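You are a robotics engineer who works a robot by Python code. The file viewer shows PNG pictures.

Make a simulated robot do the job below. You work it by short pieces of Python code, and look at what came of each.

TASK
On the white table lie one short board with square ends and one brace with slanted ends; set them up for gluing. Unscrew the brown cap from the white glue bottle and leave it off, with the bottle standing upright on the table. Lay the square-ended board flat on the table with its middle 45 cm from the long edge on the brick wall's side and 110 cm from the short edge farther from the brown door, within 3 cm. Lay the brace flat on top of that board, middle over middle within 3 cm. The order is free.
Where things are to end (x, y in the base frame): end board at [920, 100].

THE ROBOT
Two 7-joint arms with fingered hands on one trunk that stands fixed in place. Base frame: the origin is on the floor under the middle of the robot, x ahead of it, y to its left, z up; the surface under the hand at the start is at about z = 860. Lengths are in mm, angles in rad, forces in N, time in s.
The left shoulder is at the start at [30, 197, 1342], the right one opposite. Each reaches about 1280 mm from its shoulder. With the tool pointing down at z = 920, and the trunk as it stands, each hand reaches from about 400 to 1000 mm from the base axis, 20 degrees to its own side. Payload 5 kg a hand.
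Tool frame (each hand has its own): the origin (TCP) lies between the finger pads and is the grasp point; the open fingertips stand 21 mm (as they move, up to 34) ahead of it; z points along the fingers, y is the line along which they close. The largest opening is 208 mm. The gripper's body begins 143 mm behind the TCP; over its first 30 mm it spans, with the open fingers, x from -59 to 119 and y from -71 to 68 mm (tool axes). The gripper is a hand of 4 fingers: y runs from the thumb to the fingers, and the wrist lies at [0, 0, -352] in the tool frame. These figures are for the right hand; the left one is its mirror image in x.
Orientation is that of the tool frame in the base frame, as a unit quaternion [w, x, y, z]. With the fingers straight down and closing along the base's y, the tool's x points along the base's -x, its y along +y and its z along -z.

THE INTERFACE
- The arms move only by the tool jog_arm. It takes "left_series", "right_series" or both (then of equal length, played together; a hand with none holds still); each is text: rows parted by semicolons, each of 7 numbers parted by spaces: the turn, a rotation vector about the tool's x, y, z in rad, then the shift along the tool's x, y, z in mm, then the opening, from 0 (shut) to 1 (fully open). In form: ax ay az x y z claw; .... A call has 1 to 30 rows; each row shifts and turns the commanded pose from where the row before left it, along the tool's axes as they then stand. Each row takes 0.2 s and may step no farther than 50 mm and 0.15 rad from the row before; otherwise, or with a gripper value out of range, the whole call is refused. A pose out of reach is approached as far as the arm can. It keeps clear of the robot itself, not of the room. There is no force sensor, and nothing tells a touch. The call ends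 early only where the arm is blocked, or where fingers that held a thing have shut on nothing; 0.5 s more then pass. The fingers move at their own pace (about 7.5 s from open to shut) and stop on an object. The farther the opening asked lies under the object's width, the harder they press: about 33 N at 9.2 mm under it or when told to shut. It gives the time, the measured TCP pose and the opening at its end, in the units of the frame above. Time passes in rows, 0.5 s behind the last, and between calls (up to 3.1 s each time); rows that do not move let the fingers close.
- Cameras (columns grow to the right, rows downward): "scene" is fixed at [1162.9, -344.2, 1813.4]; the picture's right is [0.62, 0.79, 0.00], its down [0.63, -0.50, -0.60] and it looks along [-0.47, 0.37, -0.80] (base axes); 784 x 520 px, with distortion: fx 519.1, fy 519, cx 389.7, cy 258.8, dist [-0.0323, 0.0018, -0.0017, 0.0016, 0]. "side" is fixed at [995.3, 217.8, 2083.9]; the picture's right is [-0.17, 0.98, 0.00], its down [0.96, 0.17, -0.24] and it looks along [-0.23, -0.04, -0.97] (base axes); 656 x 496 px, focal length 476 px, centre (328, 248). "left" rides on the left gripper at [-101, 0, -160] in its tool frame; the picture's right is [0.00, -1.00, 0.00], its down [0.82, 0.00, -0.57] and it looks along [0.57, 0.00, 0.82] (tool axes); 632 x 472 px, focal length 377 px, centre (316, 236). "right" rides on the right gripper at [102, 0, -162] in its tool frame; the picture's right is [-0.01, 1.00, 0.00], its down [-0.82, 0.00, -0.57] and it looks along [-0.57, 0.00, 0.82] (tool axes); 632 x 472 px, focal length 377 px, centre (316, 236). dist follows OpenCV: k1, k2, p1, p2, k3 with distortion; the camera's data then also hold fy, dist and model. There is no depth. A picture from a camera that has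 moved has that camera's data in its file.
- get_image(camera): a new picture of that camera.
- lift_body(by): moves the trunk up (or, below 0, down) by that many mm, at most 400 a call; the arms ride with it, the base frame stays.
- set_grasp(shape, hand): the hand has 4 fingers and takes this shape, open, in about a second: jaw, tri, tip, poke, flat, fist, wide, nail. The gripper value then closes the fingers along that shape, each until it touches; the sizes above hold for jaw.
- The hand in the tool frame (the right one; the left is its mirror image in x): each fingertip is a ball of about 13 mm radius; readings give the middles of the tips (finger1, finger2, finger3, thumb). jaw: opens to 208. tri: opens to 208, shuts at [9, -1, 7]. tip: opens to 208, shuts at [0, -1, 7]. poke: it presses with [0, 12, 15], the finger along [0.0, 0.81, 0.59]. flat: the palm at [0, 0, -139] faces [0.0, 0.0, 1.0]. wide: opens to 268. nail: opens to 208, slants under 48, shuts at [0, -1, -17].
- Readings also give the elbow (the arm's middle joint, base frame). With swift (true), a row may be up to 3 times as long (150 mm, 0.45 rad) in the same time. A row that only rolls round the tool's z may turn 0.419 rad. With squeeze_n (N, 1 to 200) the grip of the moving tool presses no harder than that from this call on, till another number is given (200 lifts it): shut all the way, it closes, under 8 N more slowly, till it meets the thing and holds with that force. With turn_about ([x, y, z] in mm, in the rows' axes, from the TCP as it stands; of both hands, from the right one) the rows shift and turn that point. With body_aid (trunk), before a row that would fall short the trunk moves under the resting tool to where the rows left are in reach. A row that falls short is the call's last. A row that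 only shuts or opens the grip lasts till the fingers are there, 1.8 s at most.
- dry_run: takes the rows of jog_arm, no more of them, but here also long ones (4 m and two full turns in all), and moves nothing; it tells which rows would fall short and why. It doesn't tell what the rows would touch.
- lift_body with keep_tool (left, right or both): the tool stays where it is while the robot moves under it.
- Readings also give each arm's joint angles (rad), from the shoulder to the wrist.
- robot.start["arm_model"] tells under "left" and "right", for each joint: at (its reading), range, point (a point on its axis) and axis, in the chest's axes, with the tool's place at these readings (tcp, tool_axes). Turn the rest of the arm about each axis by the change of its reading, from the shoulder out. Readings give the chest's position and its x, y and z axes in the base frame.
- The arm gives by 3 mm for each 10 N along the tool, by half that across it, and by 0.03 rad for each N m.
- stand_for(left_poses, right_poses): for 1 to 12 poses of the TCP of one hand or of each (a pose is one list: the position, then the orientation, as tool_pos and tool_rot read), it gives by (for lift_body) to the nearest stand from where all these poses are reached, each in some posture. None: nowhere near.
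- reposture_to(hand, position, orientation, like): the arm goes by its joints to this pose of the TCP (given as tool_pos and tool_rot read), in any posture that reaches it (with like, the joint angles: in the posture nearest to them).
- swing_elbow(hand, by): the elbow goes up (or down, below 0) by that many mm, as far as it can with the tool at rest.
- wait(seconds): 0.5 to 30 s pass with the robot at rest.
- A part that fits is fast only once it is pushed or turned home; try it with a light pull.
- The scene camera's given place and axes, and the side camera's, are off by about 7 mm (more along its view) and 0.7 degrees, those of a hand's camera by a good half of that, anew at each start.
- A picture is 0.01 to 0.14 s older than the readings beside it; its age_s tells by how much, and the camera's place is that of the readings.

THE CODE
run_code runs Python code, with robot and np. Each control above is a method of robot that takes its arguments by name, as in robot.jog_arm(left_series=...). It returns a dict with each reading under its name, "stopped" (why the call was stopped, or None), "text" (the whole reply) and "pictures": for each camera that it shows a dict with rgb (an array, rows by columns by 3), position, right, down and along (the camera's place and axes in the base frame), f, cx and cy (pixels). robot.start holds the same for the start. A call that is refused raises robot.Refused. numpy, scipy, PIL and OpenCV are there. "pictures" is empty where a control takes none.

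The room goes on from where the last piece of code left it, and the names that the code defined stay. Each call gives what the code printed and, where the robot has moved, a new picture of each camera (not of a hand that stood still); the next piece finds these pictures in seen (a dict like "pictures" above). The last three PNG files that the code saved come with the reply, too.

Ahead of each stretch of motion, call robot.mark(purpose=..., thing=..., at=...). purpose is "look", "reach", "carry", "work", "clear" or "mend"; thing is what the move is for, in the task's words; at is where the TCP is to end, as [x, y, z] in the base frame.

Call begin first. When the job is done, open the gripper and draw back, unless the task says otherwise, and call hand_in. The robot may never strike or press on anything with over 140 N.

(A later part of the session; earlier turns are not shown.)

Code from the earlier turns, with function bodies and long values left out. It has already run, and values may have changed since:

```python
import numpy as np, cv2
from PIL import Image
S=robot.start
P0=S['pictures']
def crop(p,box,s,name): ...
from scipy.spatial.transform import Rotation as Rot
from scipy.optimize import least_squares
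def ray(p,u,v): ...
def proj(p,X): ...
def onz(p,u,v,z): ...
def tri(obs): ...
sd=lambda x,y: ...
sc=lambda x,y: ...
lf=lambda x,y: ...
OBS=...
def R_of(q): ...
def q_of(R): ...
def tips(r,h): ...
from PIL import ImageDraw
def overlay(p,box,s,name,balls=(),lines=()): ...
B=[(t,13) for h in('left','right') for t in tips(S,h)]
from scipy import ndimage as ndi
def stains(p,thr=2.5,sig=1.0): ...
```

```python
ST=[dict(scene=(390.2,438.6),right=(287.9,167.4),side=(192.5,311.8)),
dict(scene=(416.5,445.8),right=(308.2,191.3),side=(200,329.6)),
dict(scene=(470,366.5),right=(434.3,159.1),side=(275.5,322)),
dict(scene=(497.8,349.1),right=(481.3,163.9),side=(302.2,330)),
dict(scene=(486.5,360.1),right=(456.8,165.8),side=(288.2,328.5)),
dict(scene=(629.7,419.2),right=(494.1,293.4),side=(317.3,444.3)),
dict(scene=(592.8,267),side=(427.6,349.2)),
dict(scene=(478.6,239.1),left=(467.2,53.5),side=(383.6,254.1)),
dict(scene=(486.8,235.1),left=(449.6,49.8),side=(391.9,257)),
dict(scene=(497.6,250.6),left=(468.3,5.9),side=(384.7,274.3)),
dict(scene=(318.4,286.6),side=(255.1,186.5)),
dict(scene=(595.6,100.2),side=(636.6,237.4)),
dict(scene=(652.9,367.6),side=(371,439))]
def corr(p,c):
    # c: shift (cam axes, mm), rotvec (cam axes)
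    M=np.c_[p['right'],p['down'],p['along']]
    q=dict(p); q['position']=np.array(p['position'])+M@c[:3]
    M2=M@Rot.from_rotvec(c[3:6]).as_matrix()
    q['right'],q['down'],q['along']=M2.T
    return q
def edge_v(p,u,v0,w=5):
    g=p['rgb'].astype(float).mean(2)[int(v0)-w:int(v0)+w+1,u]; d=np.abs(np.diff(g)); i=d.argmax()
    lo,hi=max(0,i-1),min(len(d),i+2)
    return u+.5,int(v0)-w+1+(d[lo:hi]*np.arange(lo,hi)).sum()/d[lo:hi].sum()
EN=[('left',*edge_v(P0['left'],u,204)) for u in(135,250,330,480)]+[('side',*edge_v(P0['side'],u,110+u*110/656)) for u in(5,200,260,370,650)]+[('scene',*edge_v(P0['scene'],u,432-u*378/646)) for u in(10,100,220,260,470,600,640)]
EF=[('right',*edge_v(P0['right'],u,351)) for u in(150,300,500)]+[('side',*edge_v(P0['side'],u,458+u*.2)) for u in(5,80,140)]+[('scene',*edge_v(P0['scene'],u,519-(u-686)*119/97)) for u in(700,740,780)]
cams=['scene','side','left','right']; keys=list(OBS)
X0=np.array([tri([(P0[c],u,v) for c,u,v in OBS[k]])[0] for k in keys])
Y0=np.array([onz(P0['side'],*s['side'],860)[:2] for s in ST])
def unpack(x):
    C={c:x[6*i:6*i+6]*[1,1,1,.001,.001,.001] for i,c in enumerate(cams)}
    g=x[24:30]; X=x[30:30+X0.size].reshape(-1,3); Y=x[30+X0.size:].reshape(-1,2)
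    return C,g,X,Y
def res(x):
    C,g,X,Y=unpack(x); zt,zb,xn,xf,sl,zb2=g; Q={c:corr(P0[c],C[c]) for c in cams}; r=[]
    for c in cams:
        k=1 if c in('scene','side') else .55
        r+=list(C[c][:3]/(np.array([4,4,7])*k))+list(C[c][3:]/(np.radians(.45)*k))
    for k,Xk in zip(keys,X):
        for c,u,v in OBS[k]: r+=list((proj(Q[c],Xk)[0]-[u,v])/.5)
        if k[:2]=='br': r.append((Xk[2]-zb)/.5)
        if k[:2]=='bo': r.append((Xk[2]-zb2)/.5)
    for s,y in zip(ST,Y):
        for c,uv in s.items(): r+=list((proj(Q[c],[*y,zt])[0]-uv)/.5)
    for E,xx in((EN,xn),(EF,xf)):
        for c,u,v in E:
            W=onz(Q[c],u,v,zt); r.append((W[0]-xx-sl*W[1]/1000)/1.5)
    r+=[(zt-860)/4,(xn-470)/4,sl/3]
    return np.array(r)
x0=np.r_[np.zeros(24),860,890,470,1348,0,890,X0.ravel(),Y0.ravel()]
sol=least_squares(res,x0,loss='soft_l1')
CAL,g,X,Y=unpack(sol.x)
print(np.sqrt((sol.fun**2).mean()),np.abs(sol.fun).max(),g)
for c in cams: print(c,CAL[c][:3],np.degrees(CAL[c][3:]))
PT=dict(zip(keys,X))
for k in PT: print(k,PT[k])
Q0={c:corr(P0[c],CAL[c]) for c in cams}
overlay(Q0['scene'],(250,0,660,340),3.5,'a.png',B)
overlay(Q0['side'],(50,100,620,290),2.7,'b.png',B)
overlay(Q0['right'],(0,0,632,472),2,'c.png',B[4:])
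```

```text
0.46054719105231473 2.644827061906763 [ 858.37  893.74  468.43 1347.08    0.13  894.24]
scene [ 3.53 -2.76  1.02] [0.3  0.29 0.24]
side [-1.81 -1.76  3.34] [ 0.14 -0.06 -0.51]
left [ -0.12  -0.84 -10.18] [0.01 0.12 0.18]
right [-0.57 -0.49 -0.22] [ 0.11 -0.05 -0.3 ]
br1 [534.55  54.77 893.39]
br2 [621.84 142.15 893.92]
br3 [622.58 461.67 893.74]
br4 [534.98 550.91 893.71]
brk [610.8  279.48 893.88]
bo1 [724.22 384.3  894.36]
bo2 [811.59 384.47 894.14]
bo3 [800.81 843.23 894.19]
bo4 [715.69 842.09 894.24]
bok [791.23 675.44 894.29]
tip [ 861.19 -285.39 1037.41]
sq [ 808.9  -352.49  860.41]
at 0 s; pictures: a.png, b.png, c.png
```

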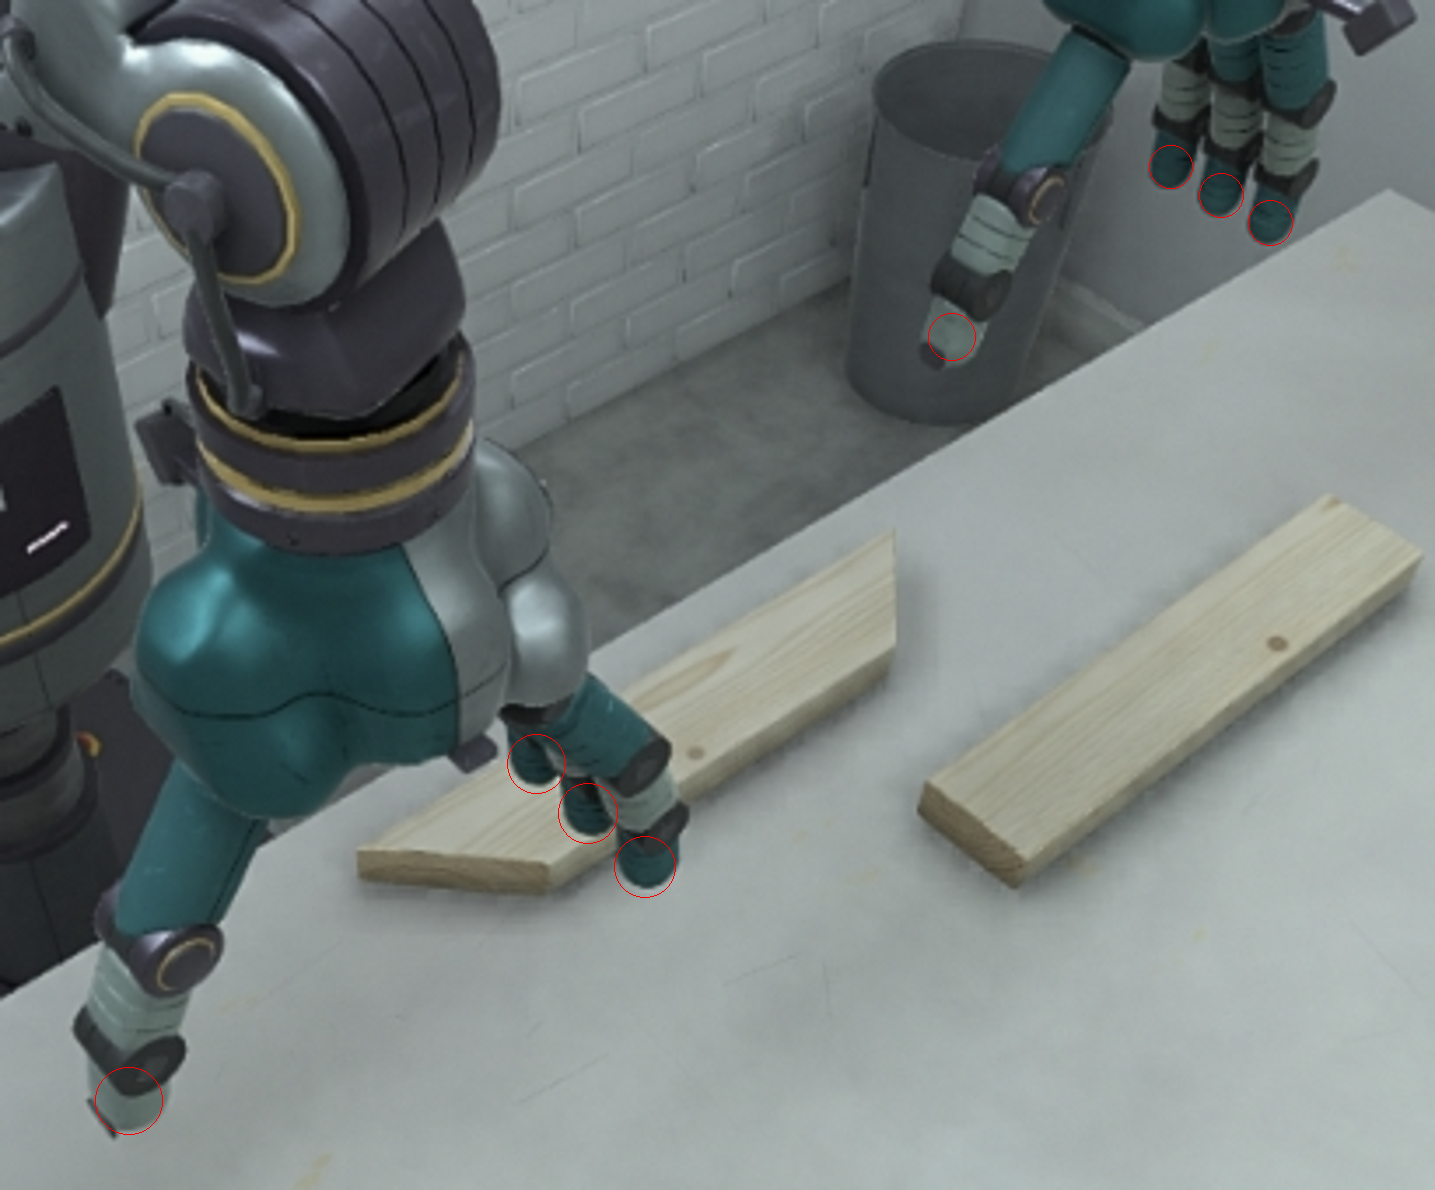

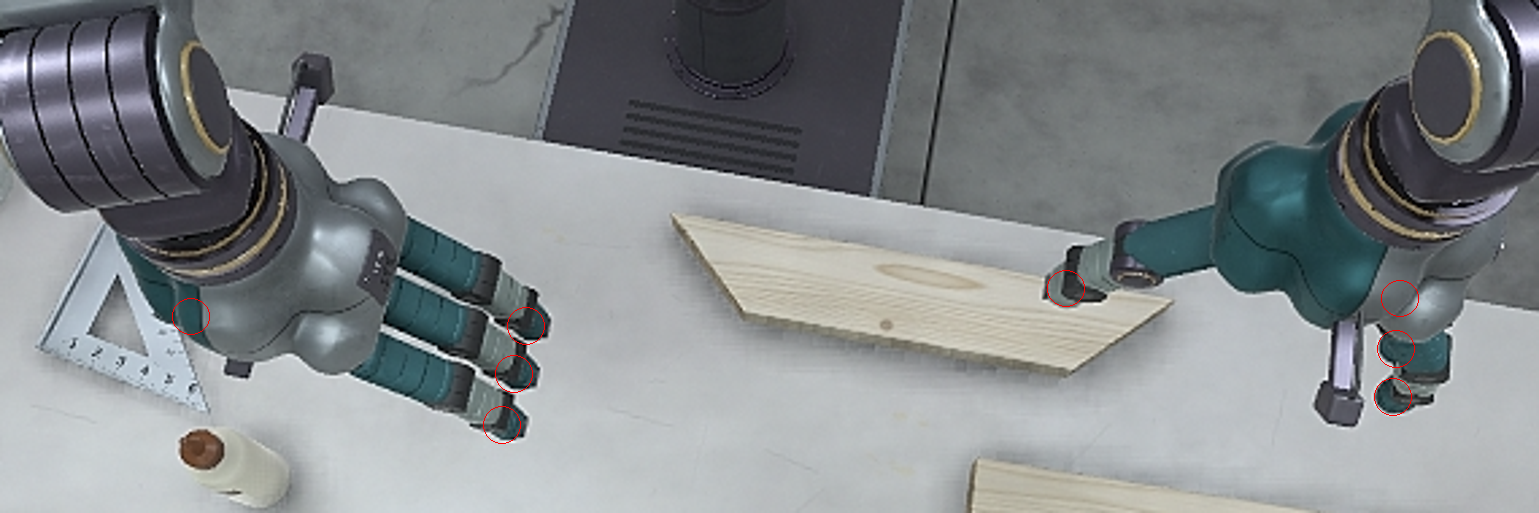

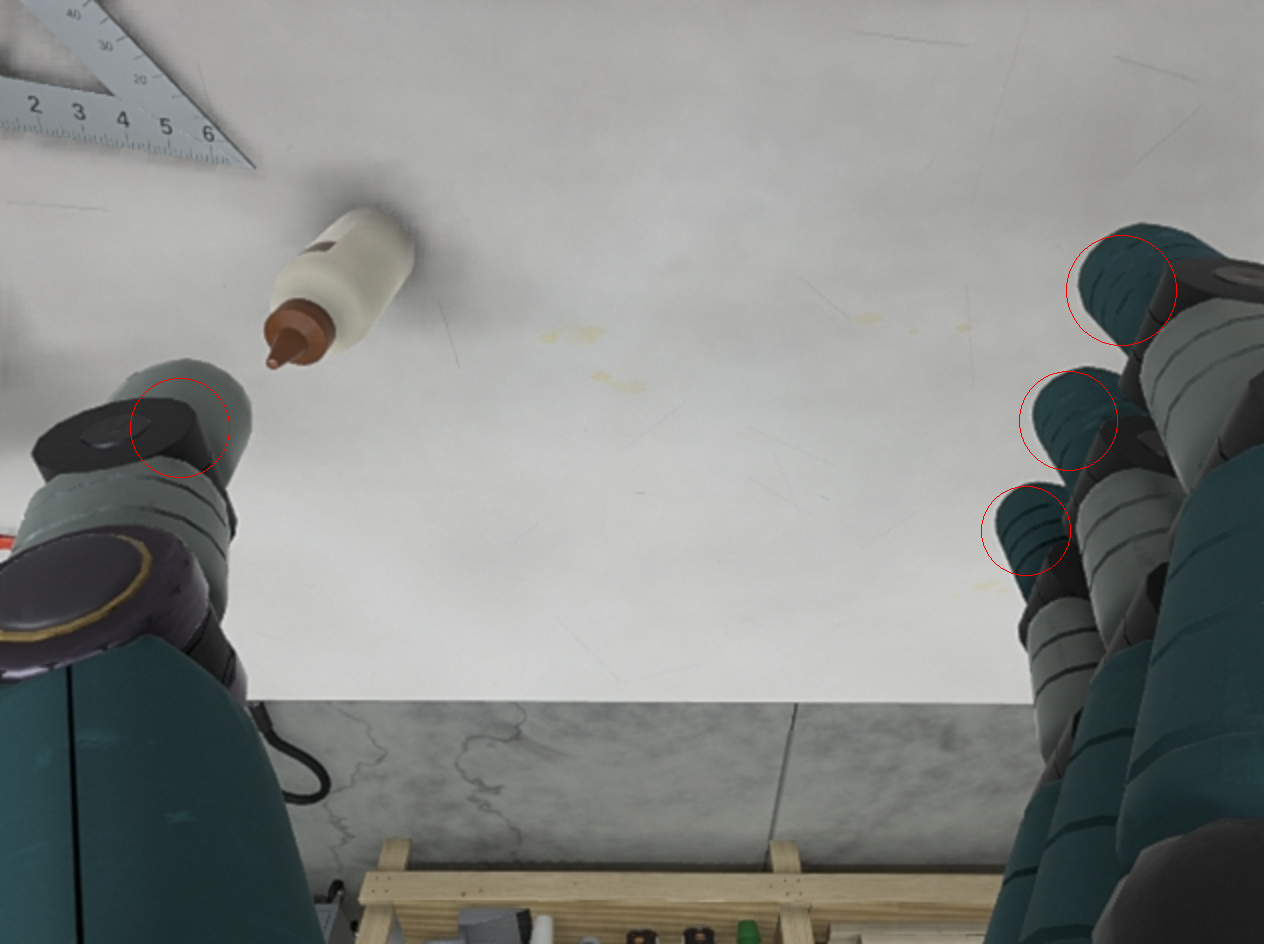

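```python
def circ(c,r,z,n=48):
    t=np.linspace(0,2*np.pi,n+1); return np.c_[c[0]+r*np.cos(t),c[1]+r*np.sin(t),np.full(n+1,z)]
def fitcirc(obs,c,r0,z0,free=False):
    def f(x):
        cc=x[2:4] if free else c
        return [np.hypot(*(onz(p,u,v,x[1])[:2]-cc))-x[0] for p,u,v in obs]
    s=least_squares(f,[r0,z0]+(list(c) if free else [])); return s.x,np.round(s.fun,1)
rr=lambda x,y:(Q0['right'],100+x/8,80+y/8)
ss=lambda x,y:(Q0['scene'],260+x/10,400+y/10)
dd=lambda x,y:(Q0['side'],100+x/12,240+y/12)
c=PT['tip'][:2]
print('cap top rim',fitcirc([rr(258,680),rr(290,620),rr(370,590),rr(450,620),rr(503,700),rr(490,780),rr(420,822),ss(262,300),ss(370,193),ss(290,225),ss(440,220)],c,17,1005))
print('cap bottom rim',fitcirc([rr(340,568),rr(395,552),rr(460,572),rr(520,625),rr(543,690),ss(370,430),ss(440,405),ss(310,410),dd(398,320),dd(360,390)],c,17,995))
print('nozzle base',fitcirc([rr(320,688),rr(360,672),rr(410,695),rr(430,745),ss(355,338),ss(402,290),ss(308,300)],c,8,1010))
print('base',fitcirc([rr(660,192),rr(600,205),rr(780,230),rr(850,320),rr(858,400),ss(480,728),ss(600,655),ss(637,550),dd(690,430),dd(650,525),dd(560,580)],c,28,862))
print('shoulder',fitcirc([rr(283,570),rr(310,480),rr(560,772),rr(640,725),ss(230,400),ss(490,235),ss(560,320),dd(380,215),dd(260,435)],c,28,965))
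print('label top',fitcirc([rr(505,366),rr(450,365),rr(400,378),ss(570,475),ss(500,548),ss(410,583),ss(320,565)],c,28,940))
```

```text
cap top rim (array([  16.6 , 1006.33]), array([-0.6, -1.3,  0.2,  0.8, -0.1, -0.7,  0.3, -0.9,  0.8,  1. ,  0.5]))
cap bottom rim (array([ 15.71, 991.38]), array([-0. ,  0.2, -0.3, -0.1,  0.5, -0.3,  0.4, -0.4,  0. ,  0. ]))
nozzle base (array([   7.41, 1011.  ]), array([-0.3, -0.2,  0.1,  0.6, -0.1, -0.5,  0.3]))
base (array([ 28.34, 863.17]), array([-0.3, -0.5,  0.7,  0.9,  0.2, -0.3, -0.7,  0.1, -0.3, -1. ,  1.2]))
shoulder (array([ 26.91, 969.65]), array([ 0.2, -0.7,  0.7,  0.5, -0.2,  0.1,  0.8,  0.2, -1.7]))
label top (array([ 28.55, 952.7 ]), array([ 0.2,  0.1,  0.1,  0.9, -0.4, -0.3, -0.5]))
at 0 s; pictures: none, as the robot has not moved
```

```python
AM=S['arm_model']
def fk(h,q,r=None):
    r=r or last
    m=AM[h]; R=np.eye(3); t=np.zeros(3); pts=[]
    for i in range(7):
        p=np.array(m['point'][i]); a=np.array(m['axis'][i]); a=a/np.linalg.norm(a)
        pts.append(R@p+t)
        Ri=Rot.from_rotvec(a*(q[i]-m['at'][i])).as_matrix()
        t=R@(p-Ri@p)+t; R=R@Ri
    C=np.array(r['chest axes']).T; c=np.array(r['chest position'])
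    return C@(R@np.array(m['tcp'])+t)+c, C@R@np.array(m['tool_axes']).T, np.array(pts)@C.T+c
def ik(h,p,R,q0):
    lo,hi=np.array(AM[h]['range']).T
    def f(q):
        P,Rr,_=fk(h,q); return np.r_[P-p,300*Rot.from_matrix(R.T@Rr).as_rotvec(),2*(q-q0)]
    s=least_squares(f,np.clip(q0,lo+1e-3,hi-1e-3),bounds=(lo,hi)); return s.x,np.linalg.norm(s.fun[:6])
last=S
Rz=lambda a:Rot.from_euler('z',a,degrees=True).as_matrix()
RD=np.diag([-1.,1,-1])
down=lambda a:Rz(a)@RD
def sideL(az,pitch):
    a,b=np.radians([az,pitch]); z=np.array([np.cos(a)*np.cos(b),np.sin(a)*np.cos(b),-np.sin(b)]); y=np.array([-np.sin(a),np.cos(a),0]); return np.c_[np.cross(y,z),y,z]
CMD={h:[np.array(S[h+'_tool_pos']),R_of(S[h+'_tool_rot']),1.0] for h in('left','right')}
def rows_of(h,poses,start=None):
    p,R=(start or CMD[h])[:2]; out=[]
    for P,Rn,g in poses:
        out.append(' '.join('%.5f'%v for v in Rot.from_matrix(R.T@Rn).as_rotvec())+' '+' '.join('%.3f'%v for v in R.T@(np.array(P)-p))+' %.4f'%g); p,R=np.array(P,float),Rn
    return '; '.join(out)
q=np.array(S['left_joint angles'])
LP=[([763,613,1000],down(-89),.6),([763,613,898],down(-89),.6),([920,100,960],down(-90),.6),([920,100,898],down(-90),.6),([579,302,1000],down(-90),.6),([579,302,898],down(-90),.6),([920,100,1020],down(-90),.6),([770,-220,1000],sideL(-35,20),.6),([861,-285,922],sideL(-35,20),.6)]
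for p,R,g in LP:
    q,e=ik('left',np.array(p),R,q); print(p,q,round(e,1),fk('left',q)[2][[3,5]].ravel())
print(robot.dry_run(left_series=rows_of('left',LP))['text'])
q=np.array(S['right_joint angles'])
RP=[([861,-285,1120],down(-115),.4),([861,-285,1015],down(-225),.4),([861,-285,1015],down(-110),.4),([861,-285,1015],down(0),.4),([861,-285,1015],down(90),.4)]
for p,R,g in RP:
    q,e=ik('right',np.array(p),R,q); print(p,q,round(e,1),fk('right',q)[2][[3,5]].ravel())
print(robot.dry_run(right_series=rows_of('right',RP))['text'])
import inspect
print([a for a in dir(robot) if not a.startswith('_')])
```

```text
[763, 613, 1000] [ 0.44  0.9  -0.11  1.03 -0.26  1.06 -0.37] 0.0 [ 391.52  450.21 1531.97  763.08  612.97 1352.12]
[763, 613, 898] [ 0.47  1.02 -0.11  1.01 -0.26  0.95 -0.37] 0.0 [ 411.88  457.83 1472.49  763.11  613.02 1250.12]
[920, 100, 960] [-0.13  1.31 -0.12  0.69 -0.25  1.19  0.2 ] 0.0 [ 500.5   172.31 1437.19  920.05  100.02 1312.11]
[920, 100, 898] [-0.1   1.4  -0.12  0.65 -0.26  1.14  0.19] 0.0 [ 506.82  169.37 1396.02  920.09  100.   1250.11]
[579, 302, 1000] [-0.05  0.54 -0.27  2.03 -0.4   0.55  0.16] 0.0 [ 313.97  327.85 1706.94  579.16  302.01 1352.11]
[579, 302, 898] [-0.    0.73 -0.29  2.01 -0.42  0.38  0.18] 0.0 [ 380.76  320.04 1646.64  579.1   302.   1250.12]
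[920, 100, 1020] [-0.15  1.25 -0.12  0.69 -0.24  1.26  0.19] 0.1 [ 493.01  172.8  1468.81  919.91  100.02 1372.11]
[770, -220, 1000] [ 0.2   1.27  0.51  2.01 -0.16 -0.97  0.66] 0.1 [ 493.47  299.01 1418.    499.08  -30.13 1120.47]
[861, -285, 922] [ 0.11  1.48  0.5   1.61 -0.2  -0.81  0.68] 0.0 [ 509.57  228.13 1335.55  590.    -95.16 1042.45]
every row is in reach
left fingertips at the last pose, as now bent (base frame): [[945.0, -201.0, 953.0], [934.0, -194.0, 919.0], [924.0, -187.0, 884.0], [797.0, -387.0, 918.0]]
[861, -285, 1120] [-0.14  0.93 -0.39  1.02 -0.04  1.2   0.35] 0.0 [ 436.07 -247.71 1594.03  861.06 -284.98 1472.12]
[861, -285, 1015] [-0.26  1.12 -0.77  1.07  0.37  1.08  2.06] 0.0 [ 466.93 -179.7  1541.48  861.08 -285.11 1367.11]
[861, -285, 1015] [-0.08  1.02 -0.35  1.07 -0.06  1.04  0.27] 0.0 [ 458.92 -252.1  1551.7   861.07 -284.92 1367.12]
[861, -285, 1015] [ 0.1   0.99  0.02  1.07 -0.41  1.08 -1.46] 0.0 [ 452.88 -312.26 1539.13  860.96 -284.99 1367.11]
[861, -285, 1015] [ 0.23  1.01  0.29  1.07 -0.66  1.15 -2.92] 0.0 [ 449.31 -352.08 1518.32  861.03 -285.05 1367.11]
every row is in reach
right fingertips at the last pose, as now bent (base frame): [[743.0, -321.0, 1007.0], [743.0, -284.0, 1007.0], [743.0, -247.0, 1007.0], [978.0, -285.0, 1010.0]]
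['Refused', 'start']
at 0 s; pictures: scene, side
```

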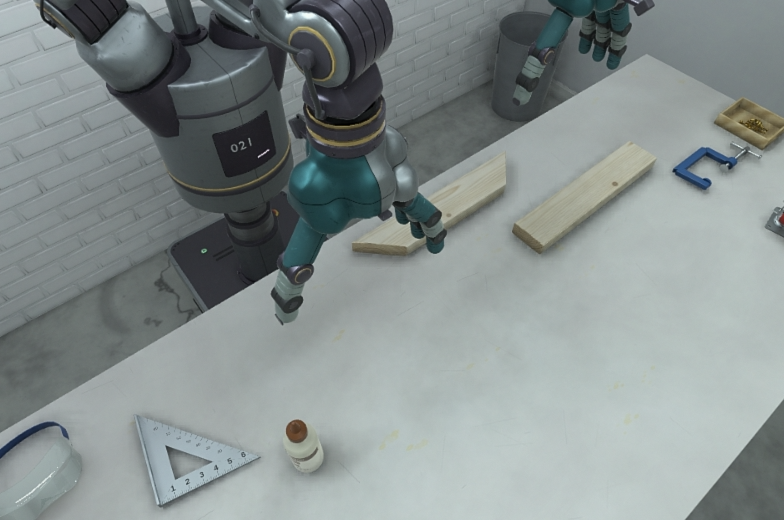

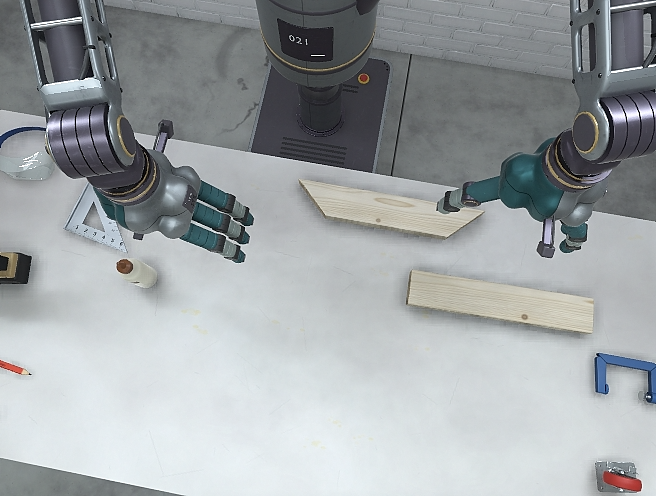

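```python
from scipy.spatial.transform import Slerp
def path(h,wps,v=36,w=.125,n=None,smooth=.12,g=None,ramp=2.5,start=None):
    # wps: list of (pos,R); a flowing path with eased ends, one pose a row
    p0,R0,g0=start or CMD[h]
    Ps=np.array([p0]+[np.array(a[0],float) for a in wps]); Rs=[R0]+[a[1] for a in wps]
    d=[max(np.linalg.norm(Ps[i+1]-Ps[i])/v,Rot.from_matrix(Rs[i].T@Rs[i+1]).magnitude()/w,1e-3) for i in range(len(wps))]
    T=np.r_[0,np.cumsum(d)]; L=T[-1]; n=n or int(np.ceil(L+ramp))
    tt=(np.arange(n*20)+.5)/20; vel=np.minimum(1,np.minimum(tt,n-tt)/ramp); s=np.cumsum(vel); s=s[19::20]/s[-1]*L
    sl=Slerp(T,Rot.from_matrix(Rs)); out=[]; g=g0 if g is None else g
    for i,x in enumerate(s):
        hw=max(0,min(smooth*L,x,L-x)); xs=np.clip(x+np.linspace(-hw,hw,15),0,L)
        P=np.array([np.interp(xs,T,Ps[:,k]).mean() for k in range(3)])
        out.append((P,sl(xs).mean().as_matrix(),g))
    return out
def show(r,hs=('left','right')):
    print('t',r['time'],'stopped',r['stopped'],'chest',r['chest position'])
    for h in hs:
        R=R_of(r[h+'_tool_rot'])
        print(h,r[h+'_tool_pos'],'err',np.array(r[h+'_tool_pos'])-CMD[h][0],'rot err deg',np.degrees(Rot.from_matrix(R@CMD[h][1].T).as_rotvec()),'w',r[h+'_gripper_width'])
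        print('   tips',np.array(r[h+'_fingertips']).tolist(),'q',r[h+'_joint angles'],'elbow',r[h+'_elbow'])
def go(left=None,right=None,**kw):
    global last
    a={h+'_series':rows_of(h,p) for h,p in(('left',left),('right',right)) if p}
    r=robot.jog_arm(**a,**kw)
    for h,p in(('left',left),('right',right)):
        if p: CMD[h]=[np.array(p[-1][0],float),p[-1][1],p[-1][2]]
    last=r; show(r); return r
def cam(c): return corr(seen[c],CAL[c])
BO=np.array([763.5,613.5])
robot.mark(purpose='reach',thing='square-ended board',at=[763.5,613.5,900])
r=go(left=path('left',[([*BO,975],down(-88.8))],n=17,g=.62),right=path('right',[([861,-285,1170],down(-115))],n=17,g=.36))
print(r['text'])
```

```text
t 4.7 stopped None chest [5.9, 1.4, 1341.1]
left [764.4, 612.7, 978.0] err [ 0.9 -0.8  3. ] rot err deg [ 0.   -0.    0.34] w 127.0
   tips [[-37.3, 76.6, 8.5], [0.3, 76.5, 9.1], [36.8, 76.8, 8.1], [1.2, -80.0, 6.0]] q [0.436, 0.899, -0.115, 1.068, -0.255, 1.014, -0.358] elbow [388.4, 451.9, 1529.7]
right [860.1, -283.4, 1172.2] err [-0.9  1.6  2.2] rot err deg [-0.13 -0.22 -0.32] w 74.7
   tips [[37.1, 48.6, 7.7], [0.3, 48.9, 8.0], [-37.1, 49.3, 7.7], [0.0, -52.7, 4.4]] q [-0.157, 0.871, -0.387, 1.004, -0.056, 1.264, 0.363] elbow [421.9, -247.2, 1618.3]
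time: 4.7
left_tool_pos: [764.4, 612.7, 978.0]
left_tool_rot: [0.0, 0.698, 0.717, 0.0]
left_gripper_width: 127.0
left_shape: jaw
left_fingertips: [[-37.3, 76.6, 8.5], [0.3, 76.5, 9.1], [36.8, 76.8, 8.1], [1.2, -80.0, 6.0]]
left_joint angles: [0.436, 0.899, -0.115, 1.068, -0.255, 1.014, -0.358]
left_elbow: [388.4, 451.9, 1529.7]
right_tool_pos: [860.1, -283.4, 1172.2]
right_tool_rot: [0.002, 0.845, 0.535, 0.001]
right_gripper_width: 74.7
right_shape: jaw
right_fingertips: [[37.1, 48.6, 7.7], [0.3, 48.9, 8.0], [-37.1, 49.3, 7.7], [0.0, -52.7, 4.4]]
right_joint angles: [-0.157, 0.871, -0.387, 1.004, -0.056, 1.264, 0.363]
right_elbow: [421.9, -247.2, 1618.3]
left joints allow a turn about the tool's z of: [2.967, -3.84]
right joints allow a turn about the tool's z of: [2.967, -3.665]
trunk travel left (down, up): [-195.0, 295.0]
chest position: [5.9, 1.4, 1341.1]
chest axes: [[1.0, 0.0, -0.0048], [0.0, 1.0, -0.0011], [0.0048, 0.0011, 1.0]]
at 5 s; pictures: scene, right, left, side
```

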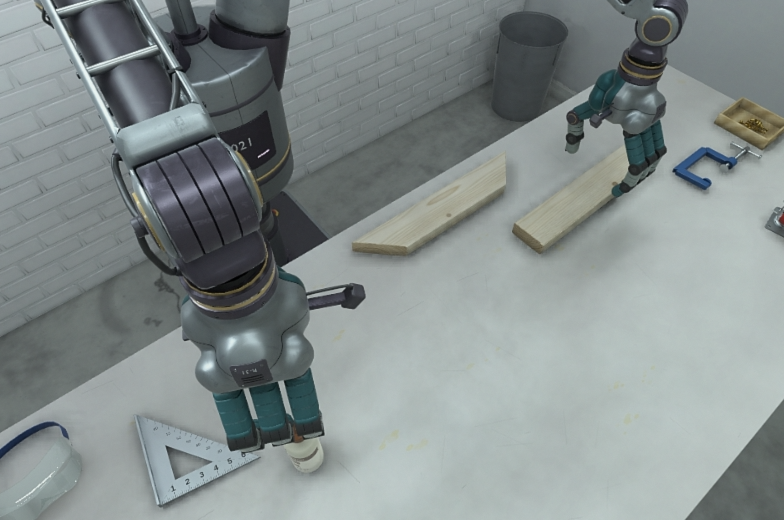

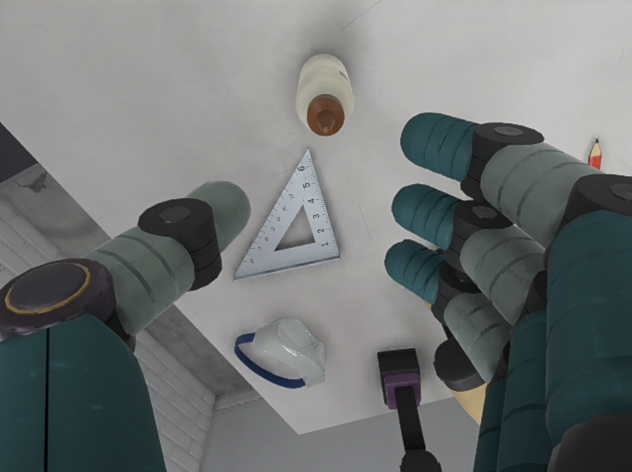

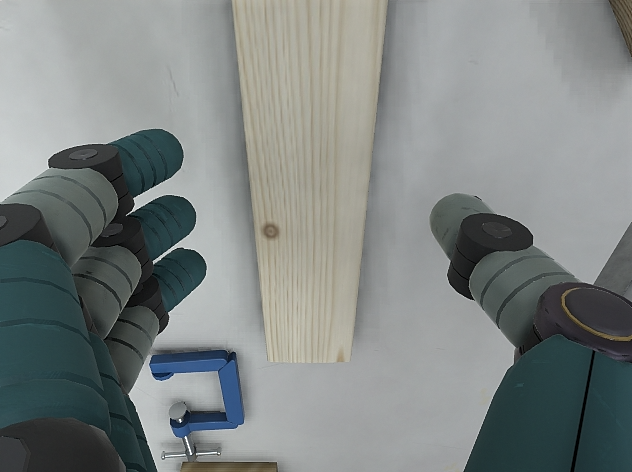

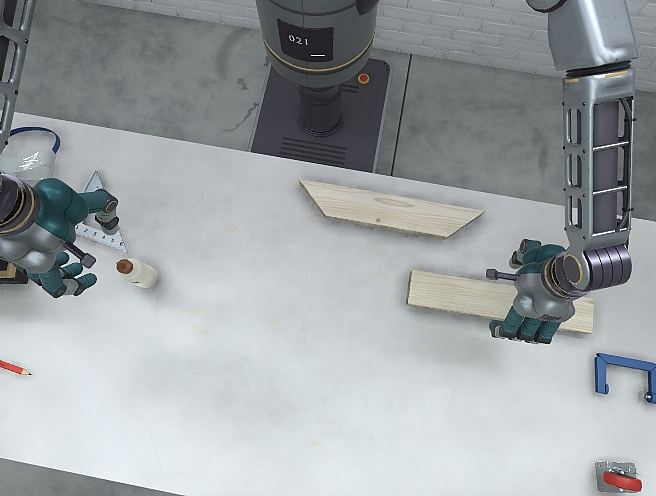

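```python
P1=dict(seen)
for c in('left','right'): print(c,{a:b for a,b in P1[c].items() if a!='rgb'})
for k in('bok','bo3','bo4'): print(k,proj(cam('left'),PT[k]),proj(seen['left'],PT[k]))
for k in('tip','sq'): print(k,proj(cam('right'),PT[k]))
print('corner',onz(cam('right'),299,434,860),onz(cam('right'),450,398,860))
crop(P1['left'],(230,200,390,380),6,'a.png')
crop(P1['right'],(270,40,380,170),8,'b.png')
```

```text
left {'position': array([ 767.8,  510.7, 1137.6]), 'right': array([-1.  , -0.03,  0.  ]), 'down': array([-0.02,  0.82,  0.57]), 'along': array([-0.02,  0.57, -0.82]), 'f': 376.8, 'cx': 316.0, 'cy': 236.0, 'age_s': 0.048}
right {'position': array([ 904.8, -191.4, 1332.3]), 'right': array([ 0.9 , -0.43,  0.  ]), 'down': array([-0.35, -0.74,  0.57]), 'along': array([-0.25, -0.52, -0.82]), 'f': 376.8, 'cx': 316.0, 'cy': 236.0, 'age_s': 0.026}
bok [[279.54 230.48]] [[278.94 229.04]]
bo3 [[274.6  361.09]] [[273.81 363.33]]
bo4 [[354.76 361.6 ]] [[356.06 364.17]]
tip [[318.85 133.38]]
sq [[304.01 148.61]]
corner [ 480.16 -989.84  860.  ] [ 843.89 -994.58  860.  ]
at 5 s; pictures: a.png, b.png
```

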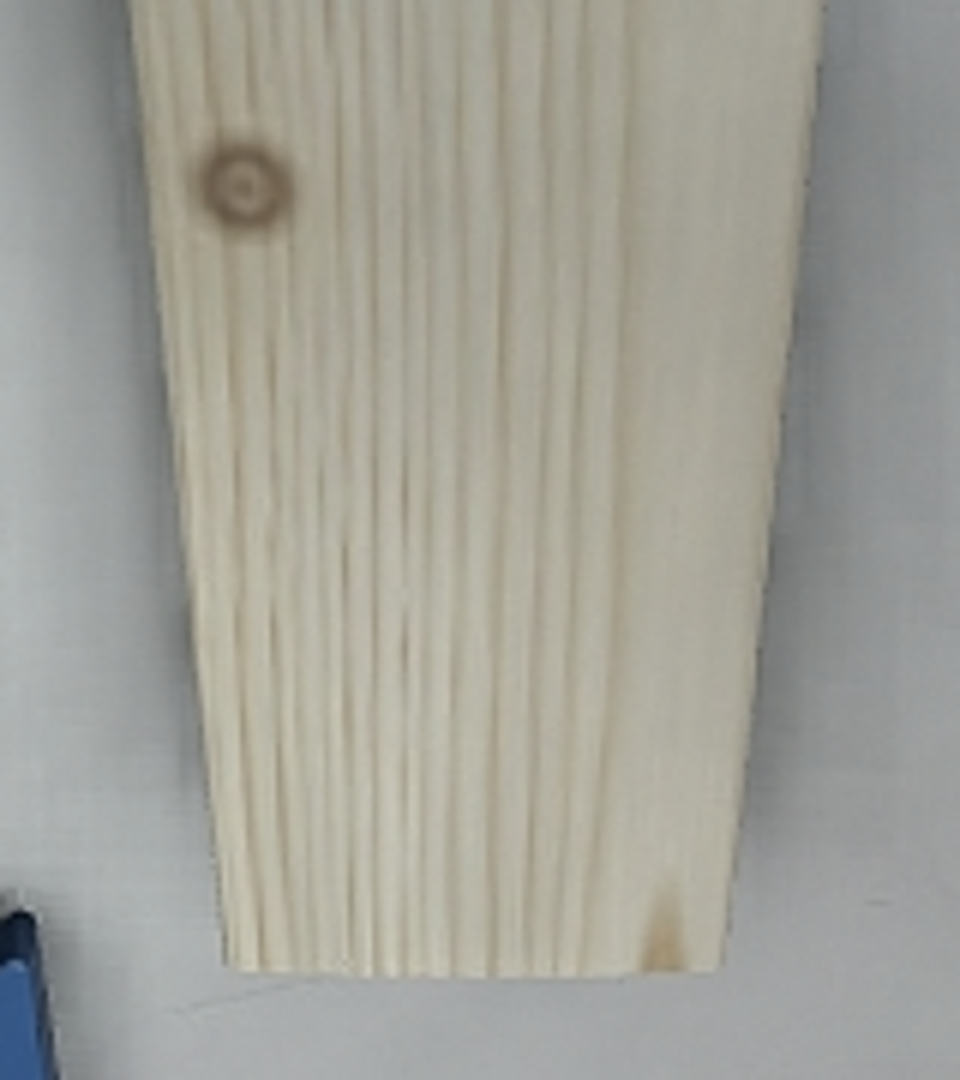

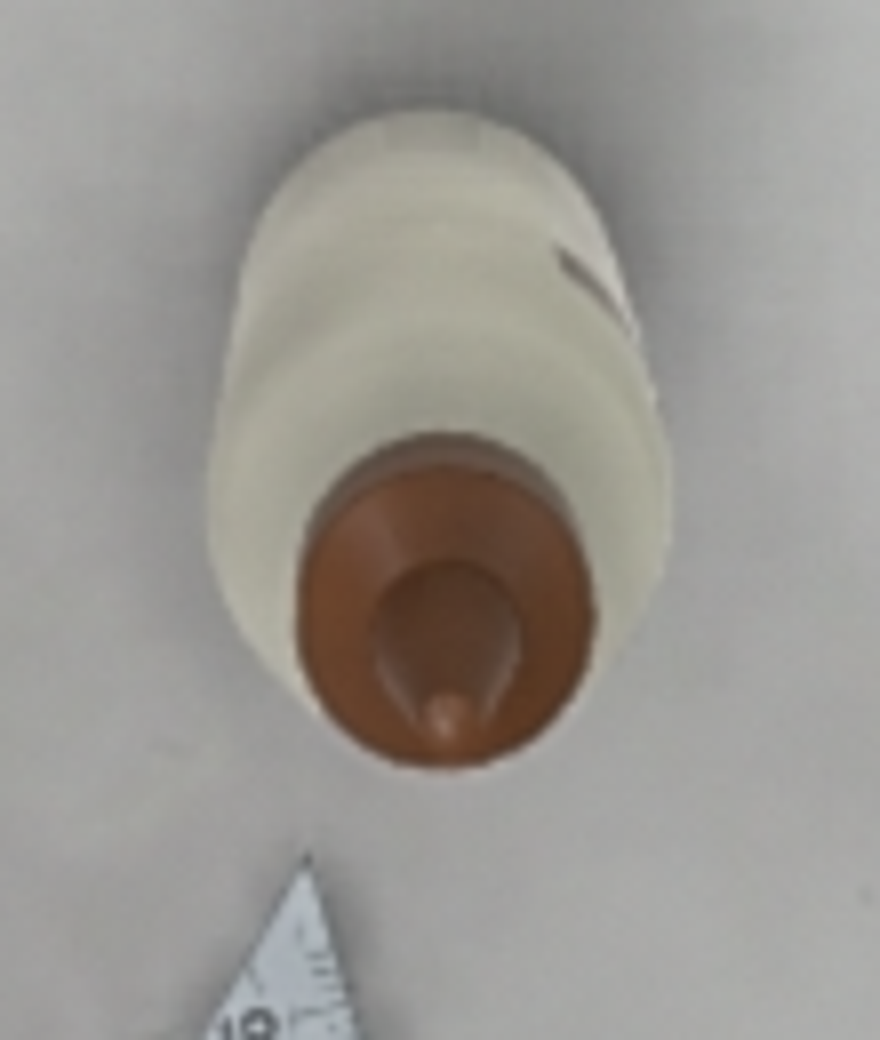

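```python
EXTRA=[('left',P1['left'],'bok',230+243/6,200+186/6),('left',P1['left'],'bo3',230+229/6,200+972/6),('left',P1['left'],'bo4',230+724/6,200+974/6),
('right',P1['right'],'tip',270+447/8,40+718/8),('right',P1['right'],'sq',270+306/8,40+856/8)]
def resall(x):
    C,g,X,Y=unpack(x); r=list(res(x)); D=dict(zip(keys,X))
    for c,p,k,u,v in EXTRA: r+=list((proj(corr(p,C[c]),D[k])[0]-[u,v])/1.0)
    return np.array(r)
def refit():
    global sol,CAL,PT,Q0,GG
    sol=least_squares(resall,sol.x,loss='soft_l1',f_scale=2)
    CAL,GG,X,Y=unpack(sol.x); PT=dict(zip(keys,X)); Q0={c:corr(P0[c],CAL[c]) for c in cams}
    print(np.sqrt((sol.fun**2).mean()),np.abs(sol.fun).max(),GG,sol.fun[-2*len(EXTRA):])
    for c in cams: print(c,CAL[c][:3],np.degrees(CAL[c][3:]))
    for k in PT: print(k,PT[k])
refit()
print('corner',onz(corr(P1['right'],CAL['right']),299,434,860),onz(corr(P1['right'],CAL['right']),450,398,860))
print(np.mean([PT['bo%d'%i] for i in(1,2,3,4)],0),np.mean([PT['br%d'%i] for i in(1,2,3,4)],0))
```

```text
0.49562484739992796 2.7138444611768966 [ 858.12  893.3   472.24 1350.43    0.53  894.17] [ 0.75 -0.18  0.35  0.01 -0.81  0.09 -0.27  0.38 -0.01 -0.32]
scene [ 3.47 -0.89 -0.54] [0.23 0.31 0.23]
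side [-3.02 -0.57  4.08] [ 0.06 -0.13 -0.5 ]
left [  1.79  -2.67 -10.45] [0.18 0.19 0.19]
right [-2.13  1.53  1.89] [ 0.07 -0.09 -0.28]
br1 [538.23  52.62 892.91]
br2 [625.4  140.   893.52]
br3 [626.11 459.16 893.31]
br4 [538.72 548.18 893.28]
brk [614.3  277.21 893.46]
bo1 [727.58 381.95 894.26]
bo2 [815.18 381.96 894.03]
bo3 [804.68 839.93 894.14]
bo4 [718.77 838.74 894.13]
bok [795.49 672.52 894.29]
tip [ 864.25 -287.28 1036.94]
sq [ 811.97 -354.53  859.99]
corner [ 476.51 -991.79  860.  ] [ 840.34 -996.32  860.  ]
[766.55 610.65 894.14] [582.11 299.99 893.26]
at 5 s; pictures: none, as the robot has not moved
```

```python
def sync(h):
    CMD[h][0]=np.array(last[h+'_tool_pos']); CMD[h][1]=R_of(last[h+'_tool_rot'])
def hold(h,g,n=1): return [(CMD[h][0],CMD[h][1],g)]*n
sync('left'); sync('right')
BO=np.array([766.3,611])
robot.mark(purpose='reach',thing='square-ended board',at=[766.3,611,886])
pa=path('left',[([*BO,886],down(-88.8))],v=22,g=.52)
r=go(left=pa+[(pa[-1][0],pa[-1][1],0.0)])
```

```text
t 8.5 stopped None chest [6.4, 1.5, 1341.0]
left [764.4, 610.8, 884.5] err [-1.9 -0.2 -1.5] rot err deg [ 0.32  0.   -0.23] w 83.3
   tips [[-37.2, 54.3, 7.6], [0.3, 54.0, 7.6], [37.4, 54.1, 7.7], [-0.2, -56.5, 4.2]] q [0.468, 1.021, -0.117, 1.035, -0.258, 0.918, -0.365] elbow [410.8, 455.5, 1474.4]
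right [860.8, -284.7, 1170.4] err [ 0.7 -1.3 -1.8] rot err deg [0.1  0.06 0.  ] w 74.7
   tips [[37.1, 48.6, 7.7], [0.3, 48.9, 8.0], [-37.1, 49.3, 7.7], [0.0, -52.7, 4.4]] q [-0.157, 0.873, -0.387, 1.004, -0.056, 1.265, 0.363] elbow [421.9, -247.2, 1618.3]
at 9 s; pictures: scene, left, side
```

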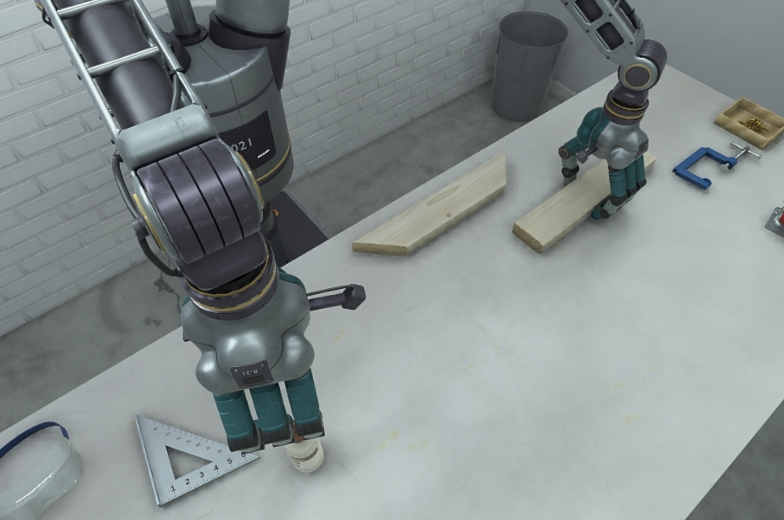

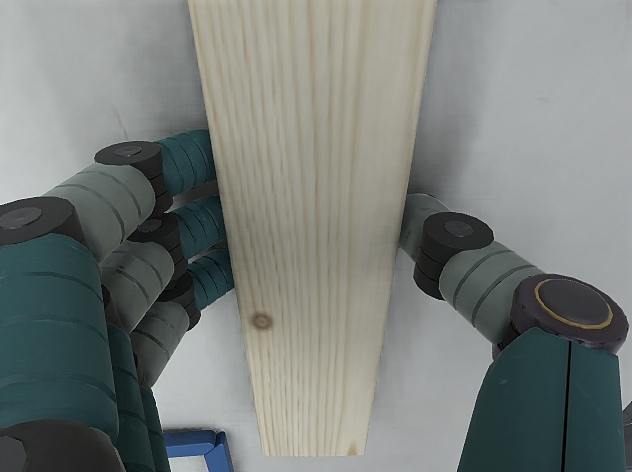

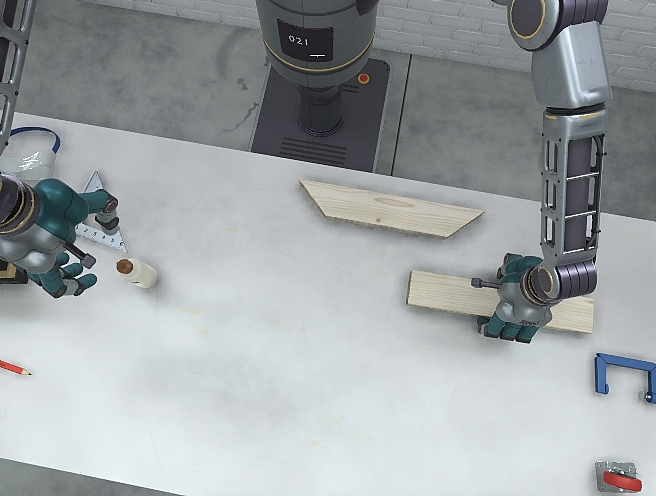

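```python
P2=dict(seen)
CMD['left'][0]=np.array([765.3,611.2,884.5]); CMD['left'][1]=down(-89)
CMD['right'][0]=np.array([860.6,-284.4,1170.9]); CMD['right'][1]=down(-115.1)
robot.mark(purpose='carry',thing='square-ended board',at=[920,100,884])
r=go(left=path('left',[([768,605,965],down(-89)),([920,115,965],down(-90.2)),([920,100,908],down(-90.2))],v=34,smooth=.08))
```

```text
t 14.0 stopped None chest [7.4, 0.2, 1341.0]
left [919.1, 101.6, 907.3] err [-0.9  1.6 -0.7] rot err deg [ 0.    0.   -0.29] w 83.3
   tips [[-37.2, 54.3, 7.6], [0.3, 54.0, 7.6], [37.4, 54.1, 7.7], [-0.2, -56.5, 4.2]] q [-0.119, 1.335, -0.134, 0.74, -0.243, 1.101, 0.188] elbow [501.0, 175.5, 1425.0]
right [859.0, -284.6, 1170.0] err [-1.6 -0.2 -0.9] rot err deg [ 0.16 -0.04 -0.06] w 74.7
   tips [[37.1, 48.6, 7.7], [0.3, 48.9, 8.0], [-37.1, 49.3, 7.7], [0.0, -52.7, 4.4]] q [-0.159, 0.867, -0.387, 1.011, -0.058, 1.262, 0.365] elbow [420.2, -250.8, 1620.4]
at 14 s; pictures: scene, left, side
```

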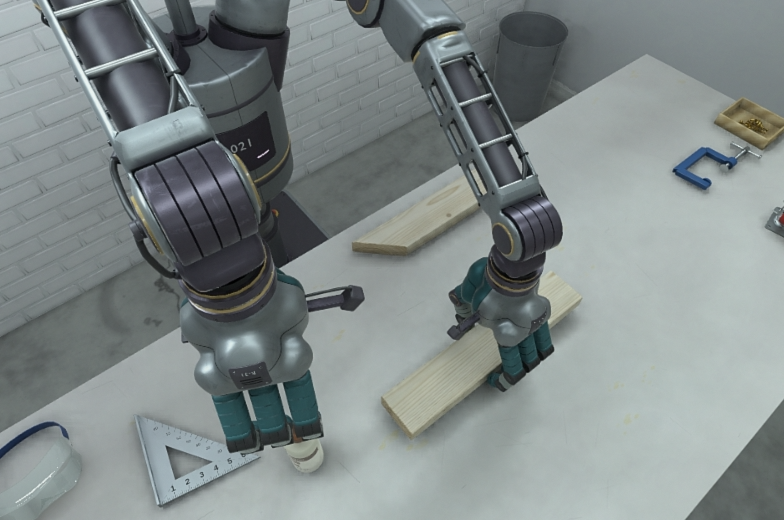

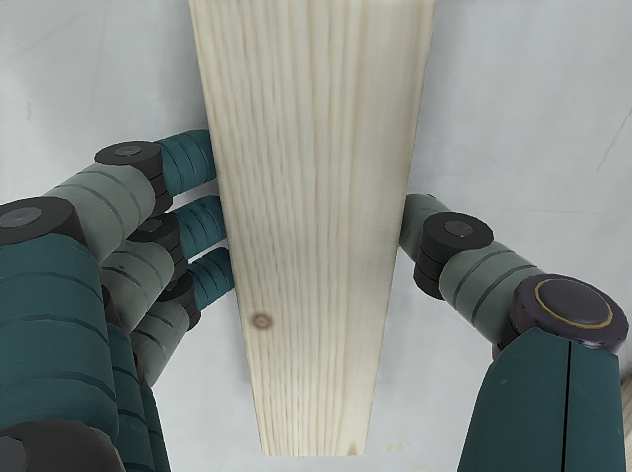

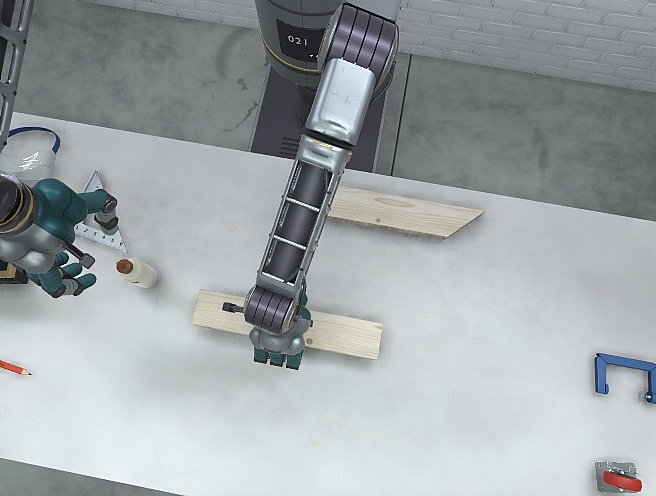

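```python
print([onz(cam('side'),u,v,918)[:2] for u,v in[(199.5,289.5),(192,323),(379,359),(383,323.5)]])
r=go(left=path('left',[([920,100,883.5],down(-90.2))],v=8,ramp=2))
assert r['stopped'] is None
robot.mark(purpose='clear',thing='square-ended board',at=[920,100,883.5])
r=go(left=hold('left',.58))
assert r['left_gripper_width']>108
robot.mark(purpose='reach',thing='brace',at=[582,300,885])
r=go(left=path('left',[([920,100,975],down(-90.2)),([582,300,985],down(-90)),([582,300,945],down(-90))],v=36,smooth=.06))
```

```text
[array([ 876.77, -128.58]), array([ 959.41, -126.5 ]), array([961.25, 331.47]), array([876.91, 327.92])]
t 15.5 stopped None chest [7.9, -0.7, 1339.4]
left [920.0, 101.2, 884.5] err [0.  1.2 1. ] rot err deg [ 0.32 -0.16 -0.29] w 83.2
   tips [[-37.2, 54.3, 7.6], [0.3, 54.0, 7.6], [37.4, 54.1, 7.7], [-0.2, -56.5, 4.2]] q [-0.112, 1.375, -0.14, 0.71, -0.246, 1.091, 0.192] elbow [506.5, 171.2, 1408.2]
right [858.5, -284.7, 1170.4] err [-2.1 -0.3 -0.5] rot err deg [ 0.16 -0.04 -0.06] w 74.7
   tips [[37.1, 48.6, 7.7], [0.3, 48.9, 8.0], [-37.1, 49.3, 7.7], [0.0, -52.7, 4.4]] q [-0.159, 0.867, -0.387, 1.011, -0.058, 1.262, 0.365] elbow [420.2, -250.8, 1620.4]
t 17.2 stopped None chest [7.8, -0.8, 1339.3]
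left [918.7, 100.3, 882.3] err [-1.3  0.3 -1.2] rot err deg [ 0.32 -0.32 -0.29] w 123.4
   tips [[-36.4, 75.8, 8.7], [0.2, 73.0, 8.2], [37.0, 73.9, 8.8], [0.2, -75.6, 7.3]] q [-0.113, 1.374, -0.14, 0.717, -0.246, 1.084, 0.194] elbow [506.5, 171.2, 1408.2]
right [858.7, -284.7, 1170.1] err [-1.9 -0.3 -0.8] rot err deg [ 0.16 -0.04 -0.06] w 74.7
   tips [[37.1, 48.6, 7.7], [0.3, 48.9, 8.0], [-37.1, 49.3, 7.7], [0.0, -52.7, 4.4]] q [-0.159, 0.869, -0.387, 1.009, -0.058, 1.264, 0.365] elbow [420.2, -250.8, 1620.4]
t 21.9 stopped None chest [5.6, 1.0, 1341.0]
left [583.3, 302.0, 946.2] err [1.3 2.  1.2] rot err deg [ 0.24 -0.08 -0.16] w 120.7
   tips [[-37.4, 73.2, 9.1], [0.2, 73.0, 8.2], [36.5, 73.5, 8.4], [0.2, -75.6, 7.3]] q [-0.038, 0.634, -0.29, 2.035, -0.422, 0.454, 0.185] elbow [348.1, 318.1, 1678.6]
right [858.8, -284.3, 1170.2] err [-1.8  0.1 -0.7] rot err deg [ 0.06 -0.1  -0.06] w 74.7
   tips [[37.1, 48.6, 7.7], [0.3, 48.9, 8.0], [-37.1, 49.3, 7.7], [0.0, -52.7, 4.4]] q [-0.157, 0.873, -0.387, 1.002, -0.056, 1.267, 0.363] elbow [418.9, -251.7, 1618.6]
at 22 s; pictures: scene, left, side
```

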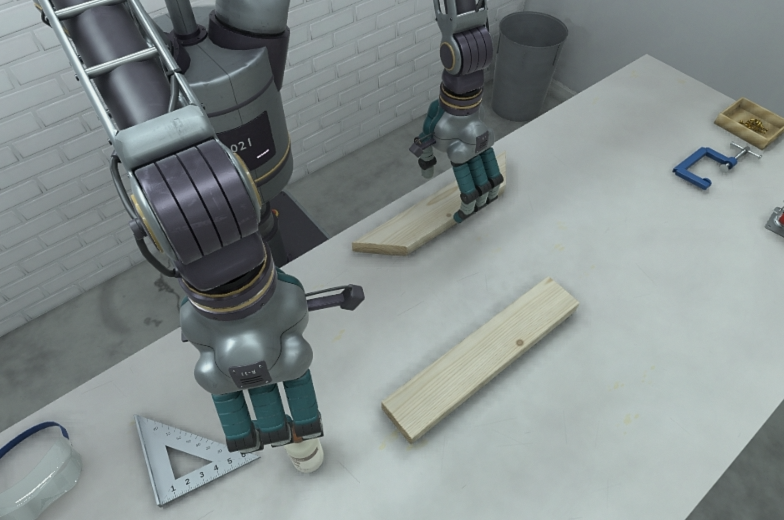

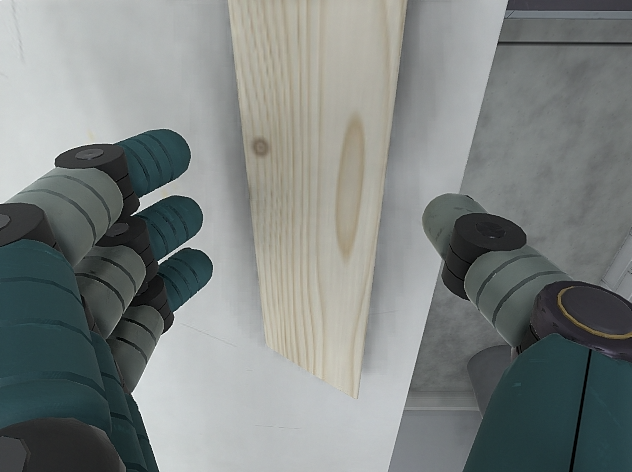

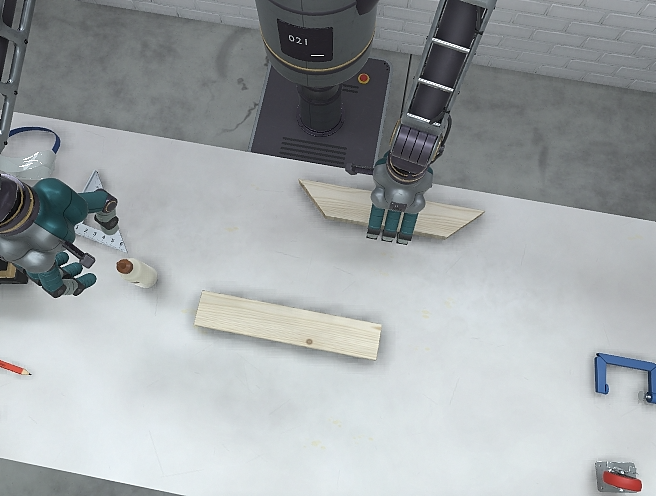

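```python
P3=dict(seen)
bs=np.array([onz(cam('side'),u,v,894) for u,v in[(202,291),(195,323.5),(376.5,359),(381,324)]])
bc=np.array([onz(cam('scene'),u,v,894) for u,v in[(382,402),(412,439),(579,302),(549,277)]])
print(bs,bs.mean(0),bc,bc.mean(0))
print([onz(cam('left'),u,v,894) for u,v in[(261,147),(267,346),(358,400)]])
pa=path('left',[([581,299.5,884],down(-90))],v=18,g=.52,ramp=2)
r=go(left=pa+[(pa[-1][0],pa[-1][1],0.0)])
```

```text
[[ 876.89 -128.58  894.  ]
 [ 958.54 -125.97  894.  ]
 [ 961.66  327.92  894.  ]
 [ 876.58  325.6   894.  ]] [918.42  99.74 894.  ] [[ 876.23 -127.43  894.  ]
 [ 962.71 -127.96  894.  ]
 [ 962.23  328.45  894.  ]
 [ 880.3   327.9   894.  ]] [920.37 100.24 894.  ]
[array([615.57, 277.81, 894.  ]), array([625.72, 463.03, 894.  ]), array([539.41, 548.02, 894.  ])]
t 25.4 stopped None chest [5.6, 1.0, 1341.0]
left [580.2, 300.1, 882.9] err [-0.8  0.6 -1.1] rot err deg [ 0.32 -0.32 -0.  ] w 83.4
   tips [[-37.0, 53.5, 8.4], [-0.3, 54.5, 8.0], [36.8, 53.8, 8.4], [0.1, -56.8, 4.7]] q [-0.016, 0.75, -0.307, 2.023, -0.431, 0.337, 0.199] elbow [387.7, 314.7, 1640.9]
right [858.7, -284.3, 1170.3] err [-1.9  0.1 -0.6] rot err deg [ 0.06 -0.1  -0.06] w 74.7
   tips [[37.1, 48.6, 7.7], [0.3, 48.9, 8.0], [-37.1, 49.3, 7.7], [0.0, -52.7, 4.4]] q [-0.157, 0.873, -0.387, 1.002, -0.056, 1.267, 0.363] elbow [420.0, -250.2, 1617.0]
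at 25 s; pictures: scene, left, side
```

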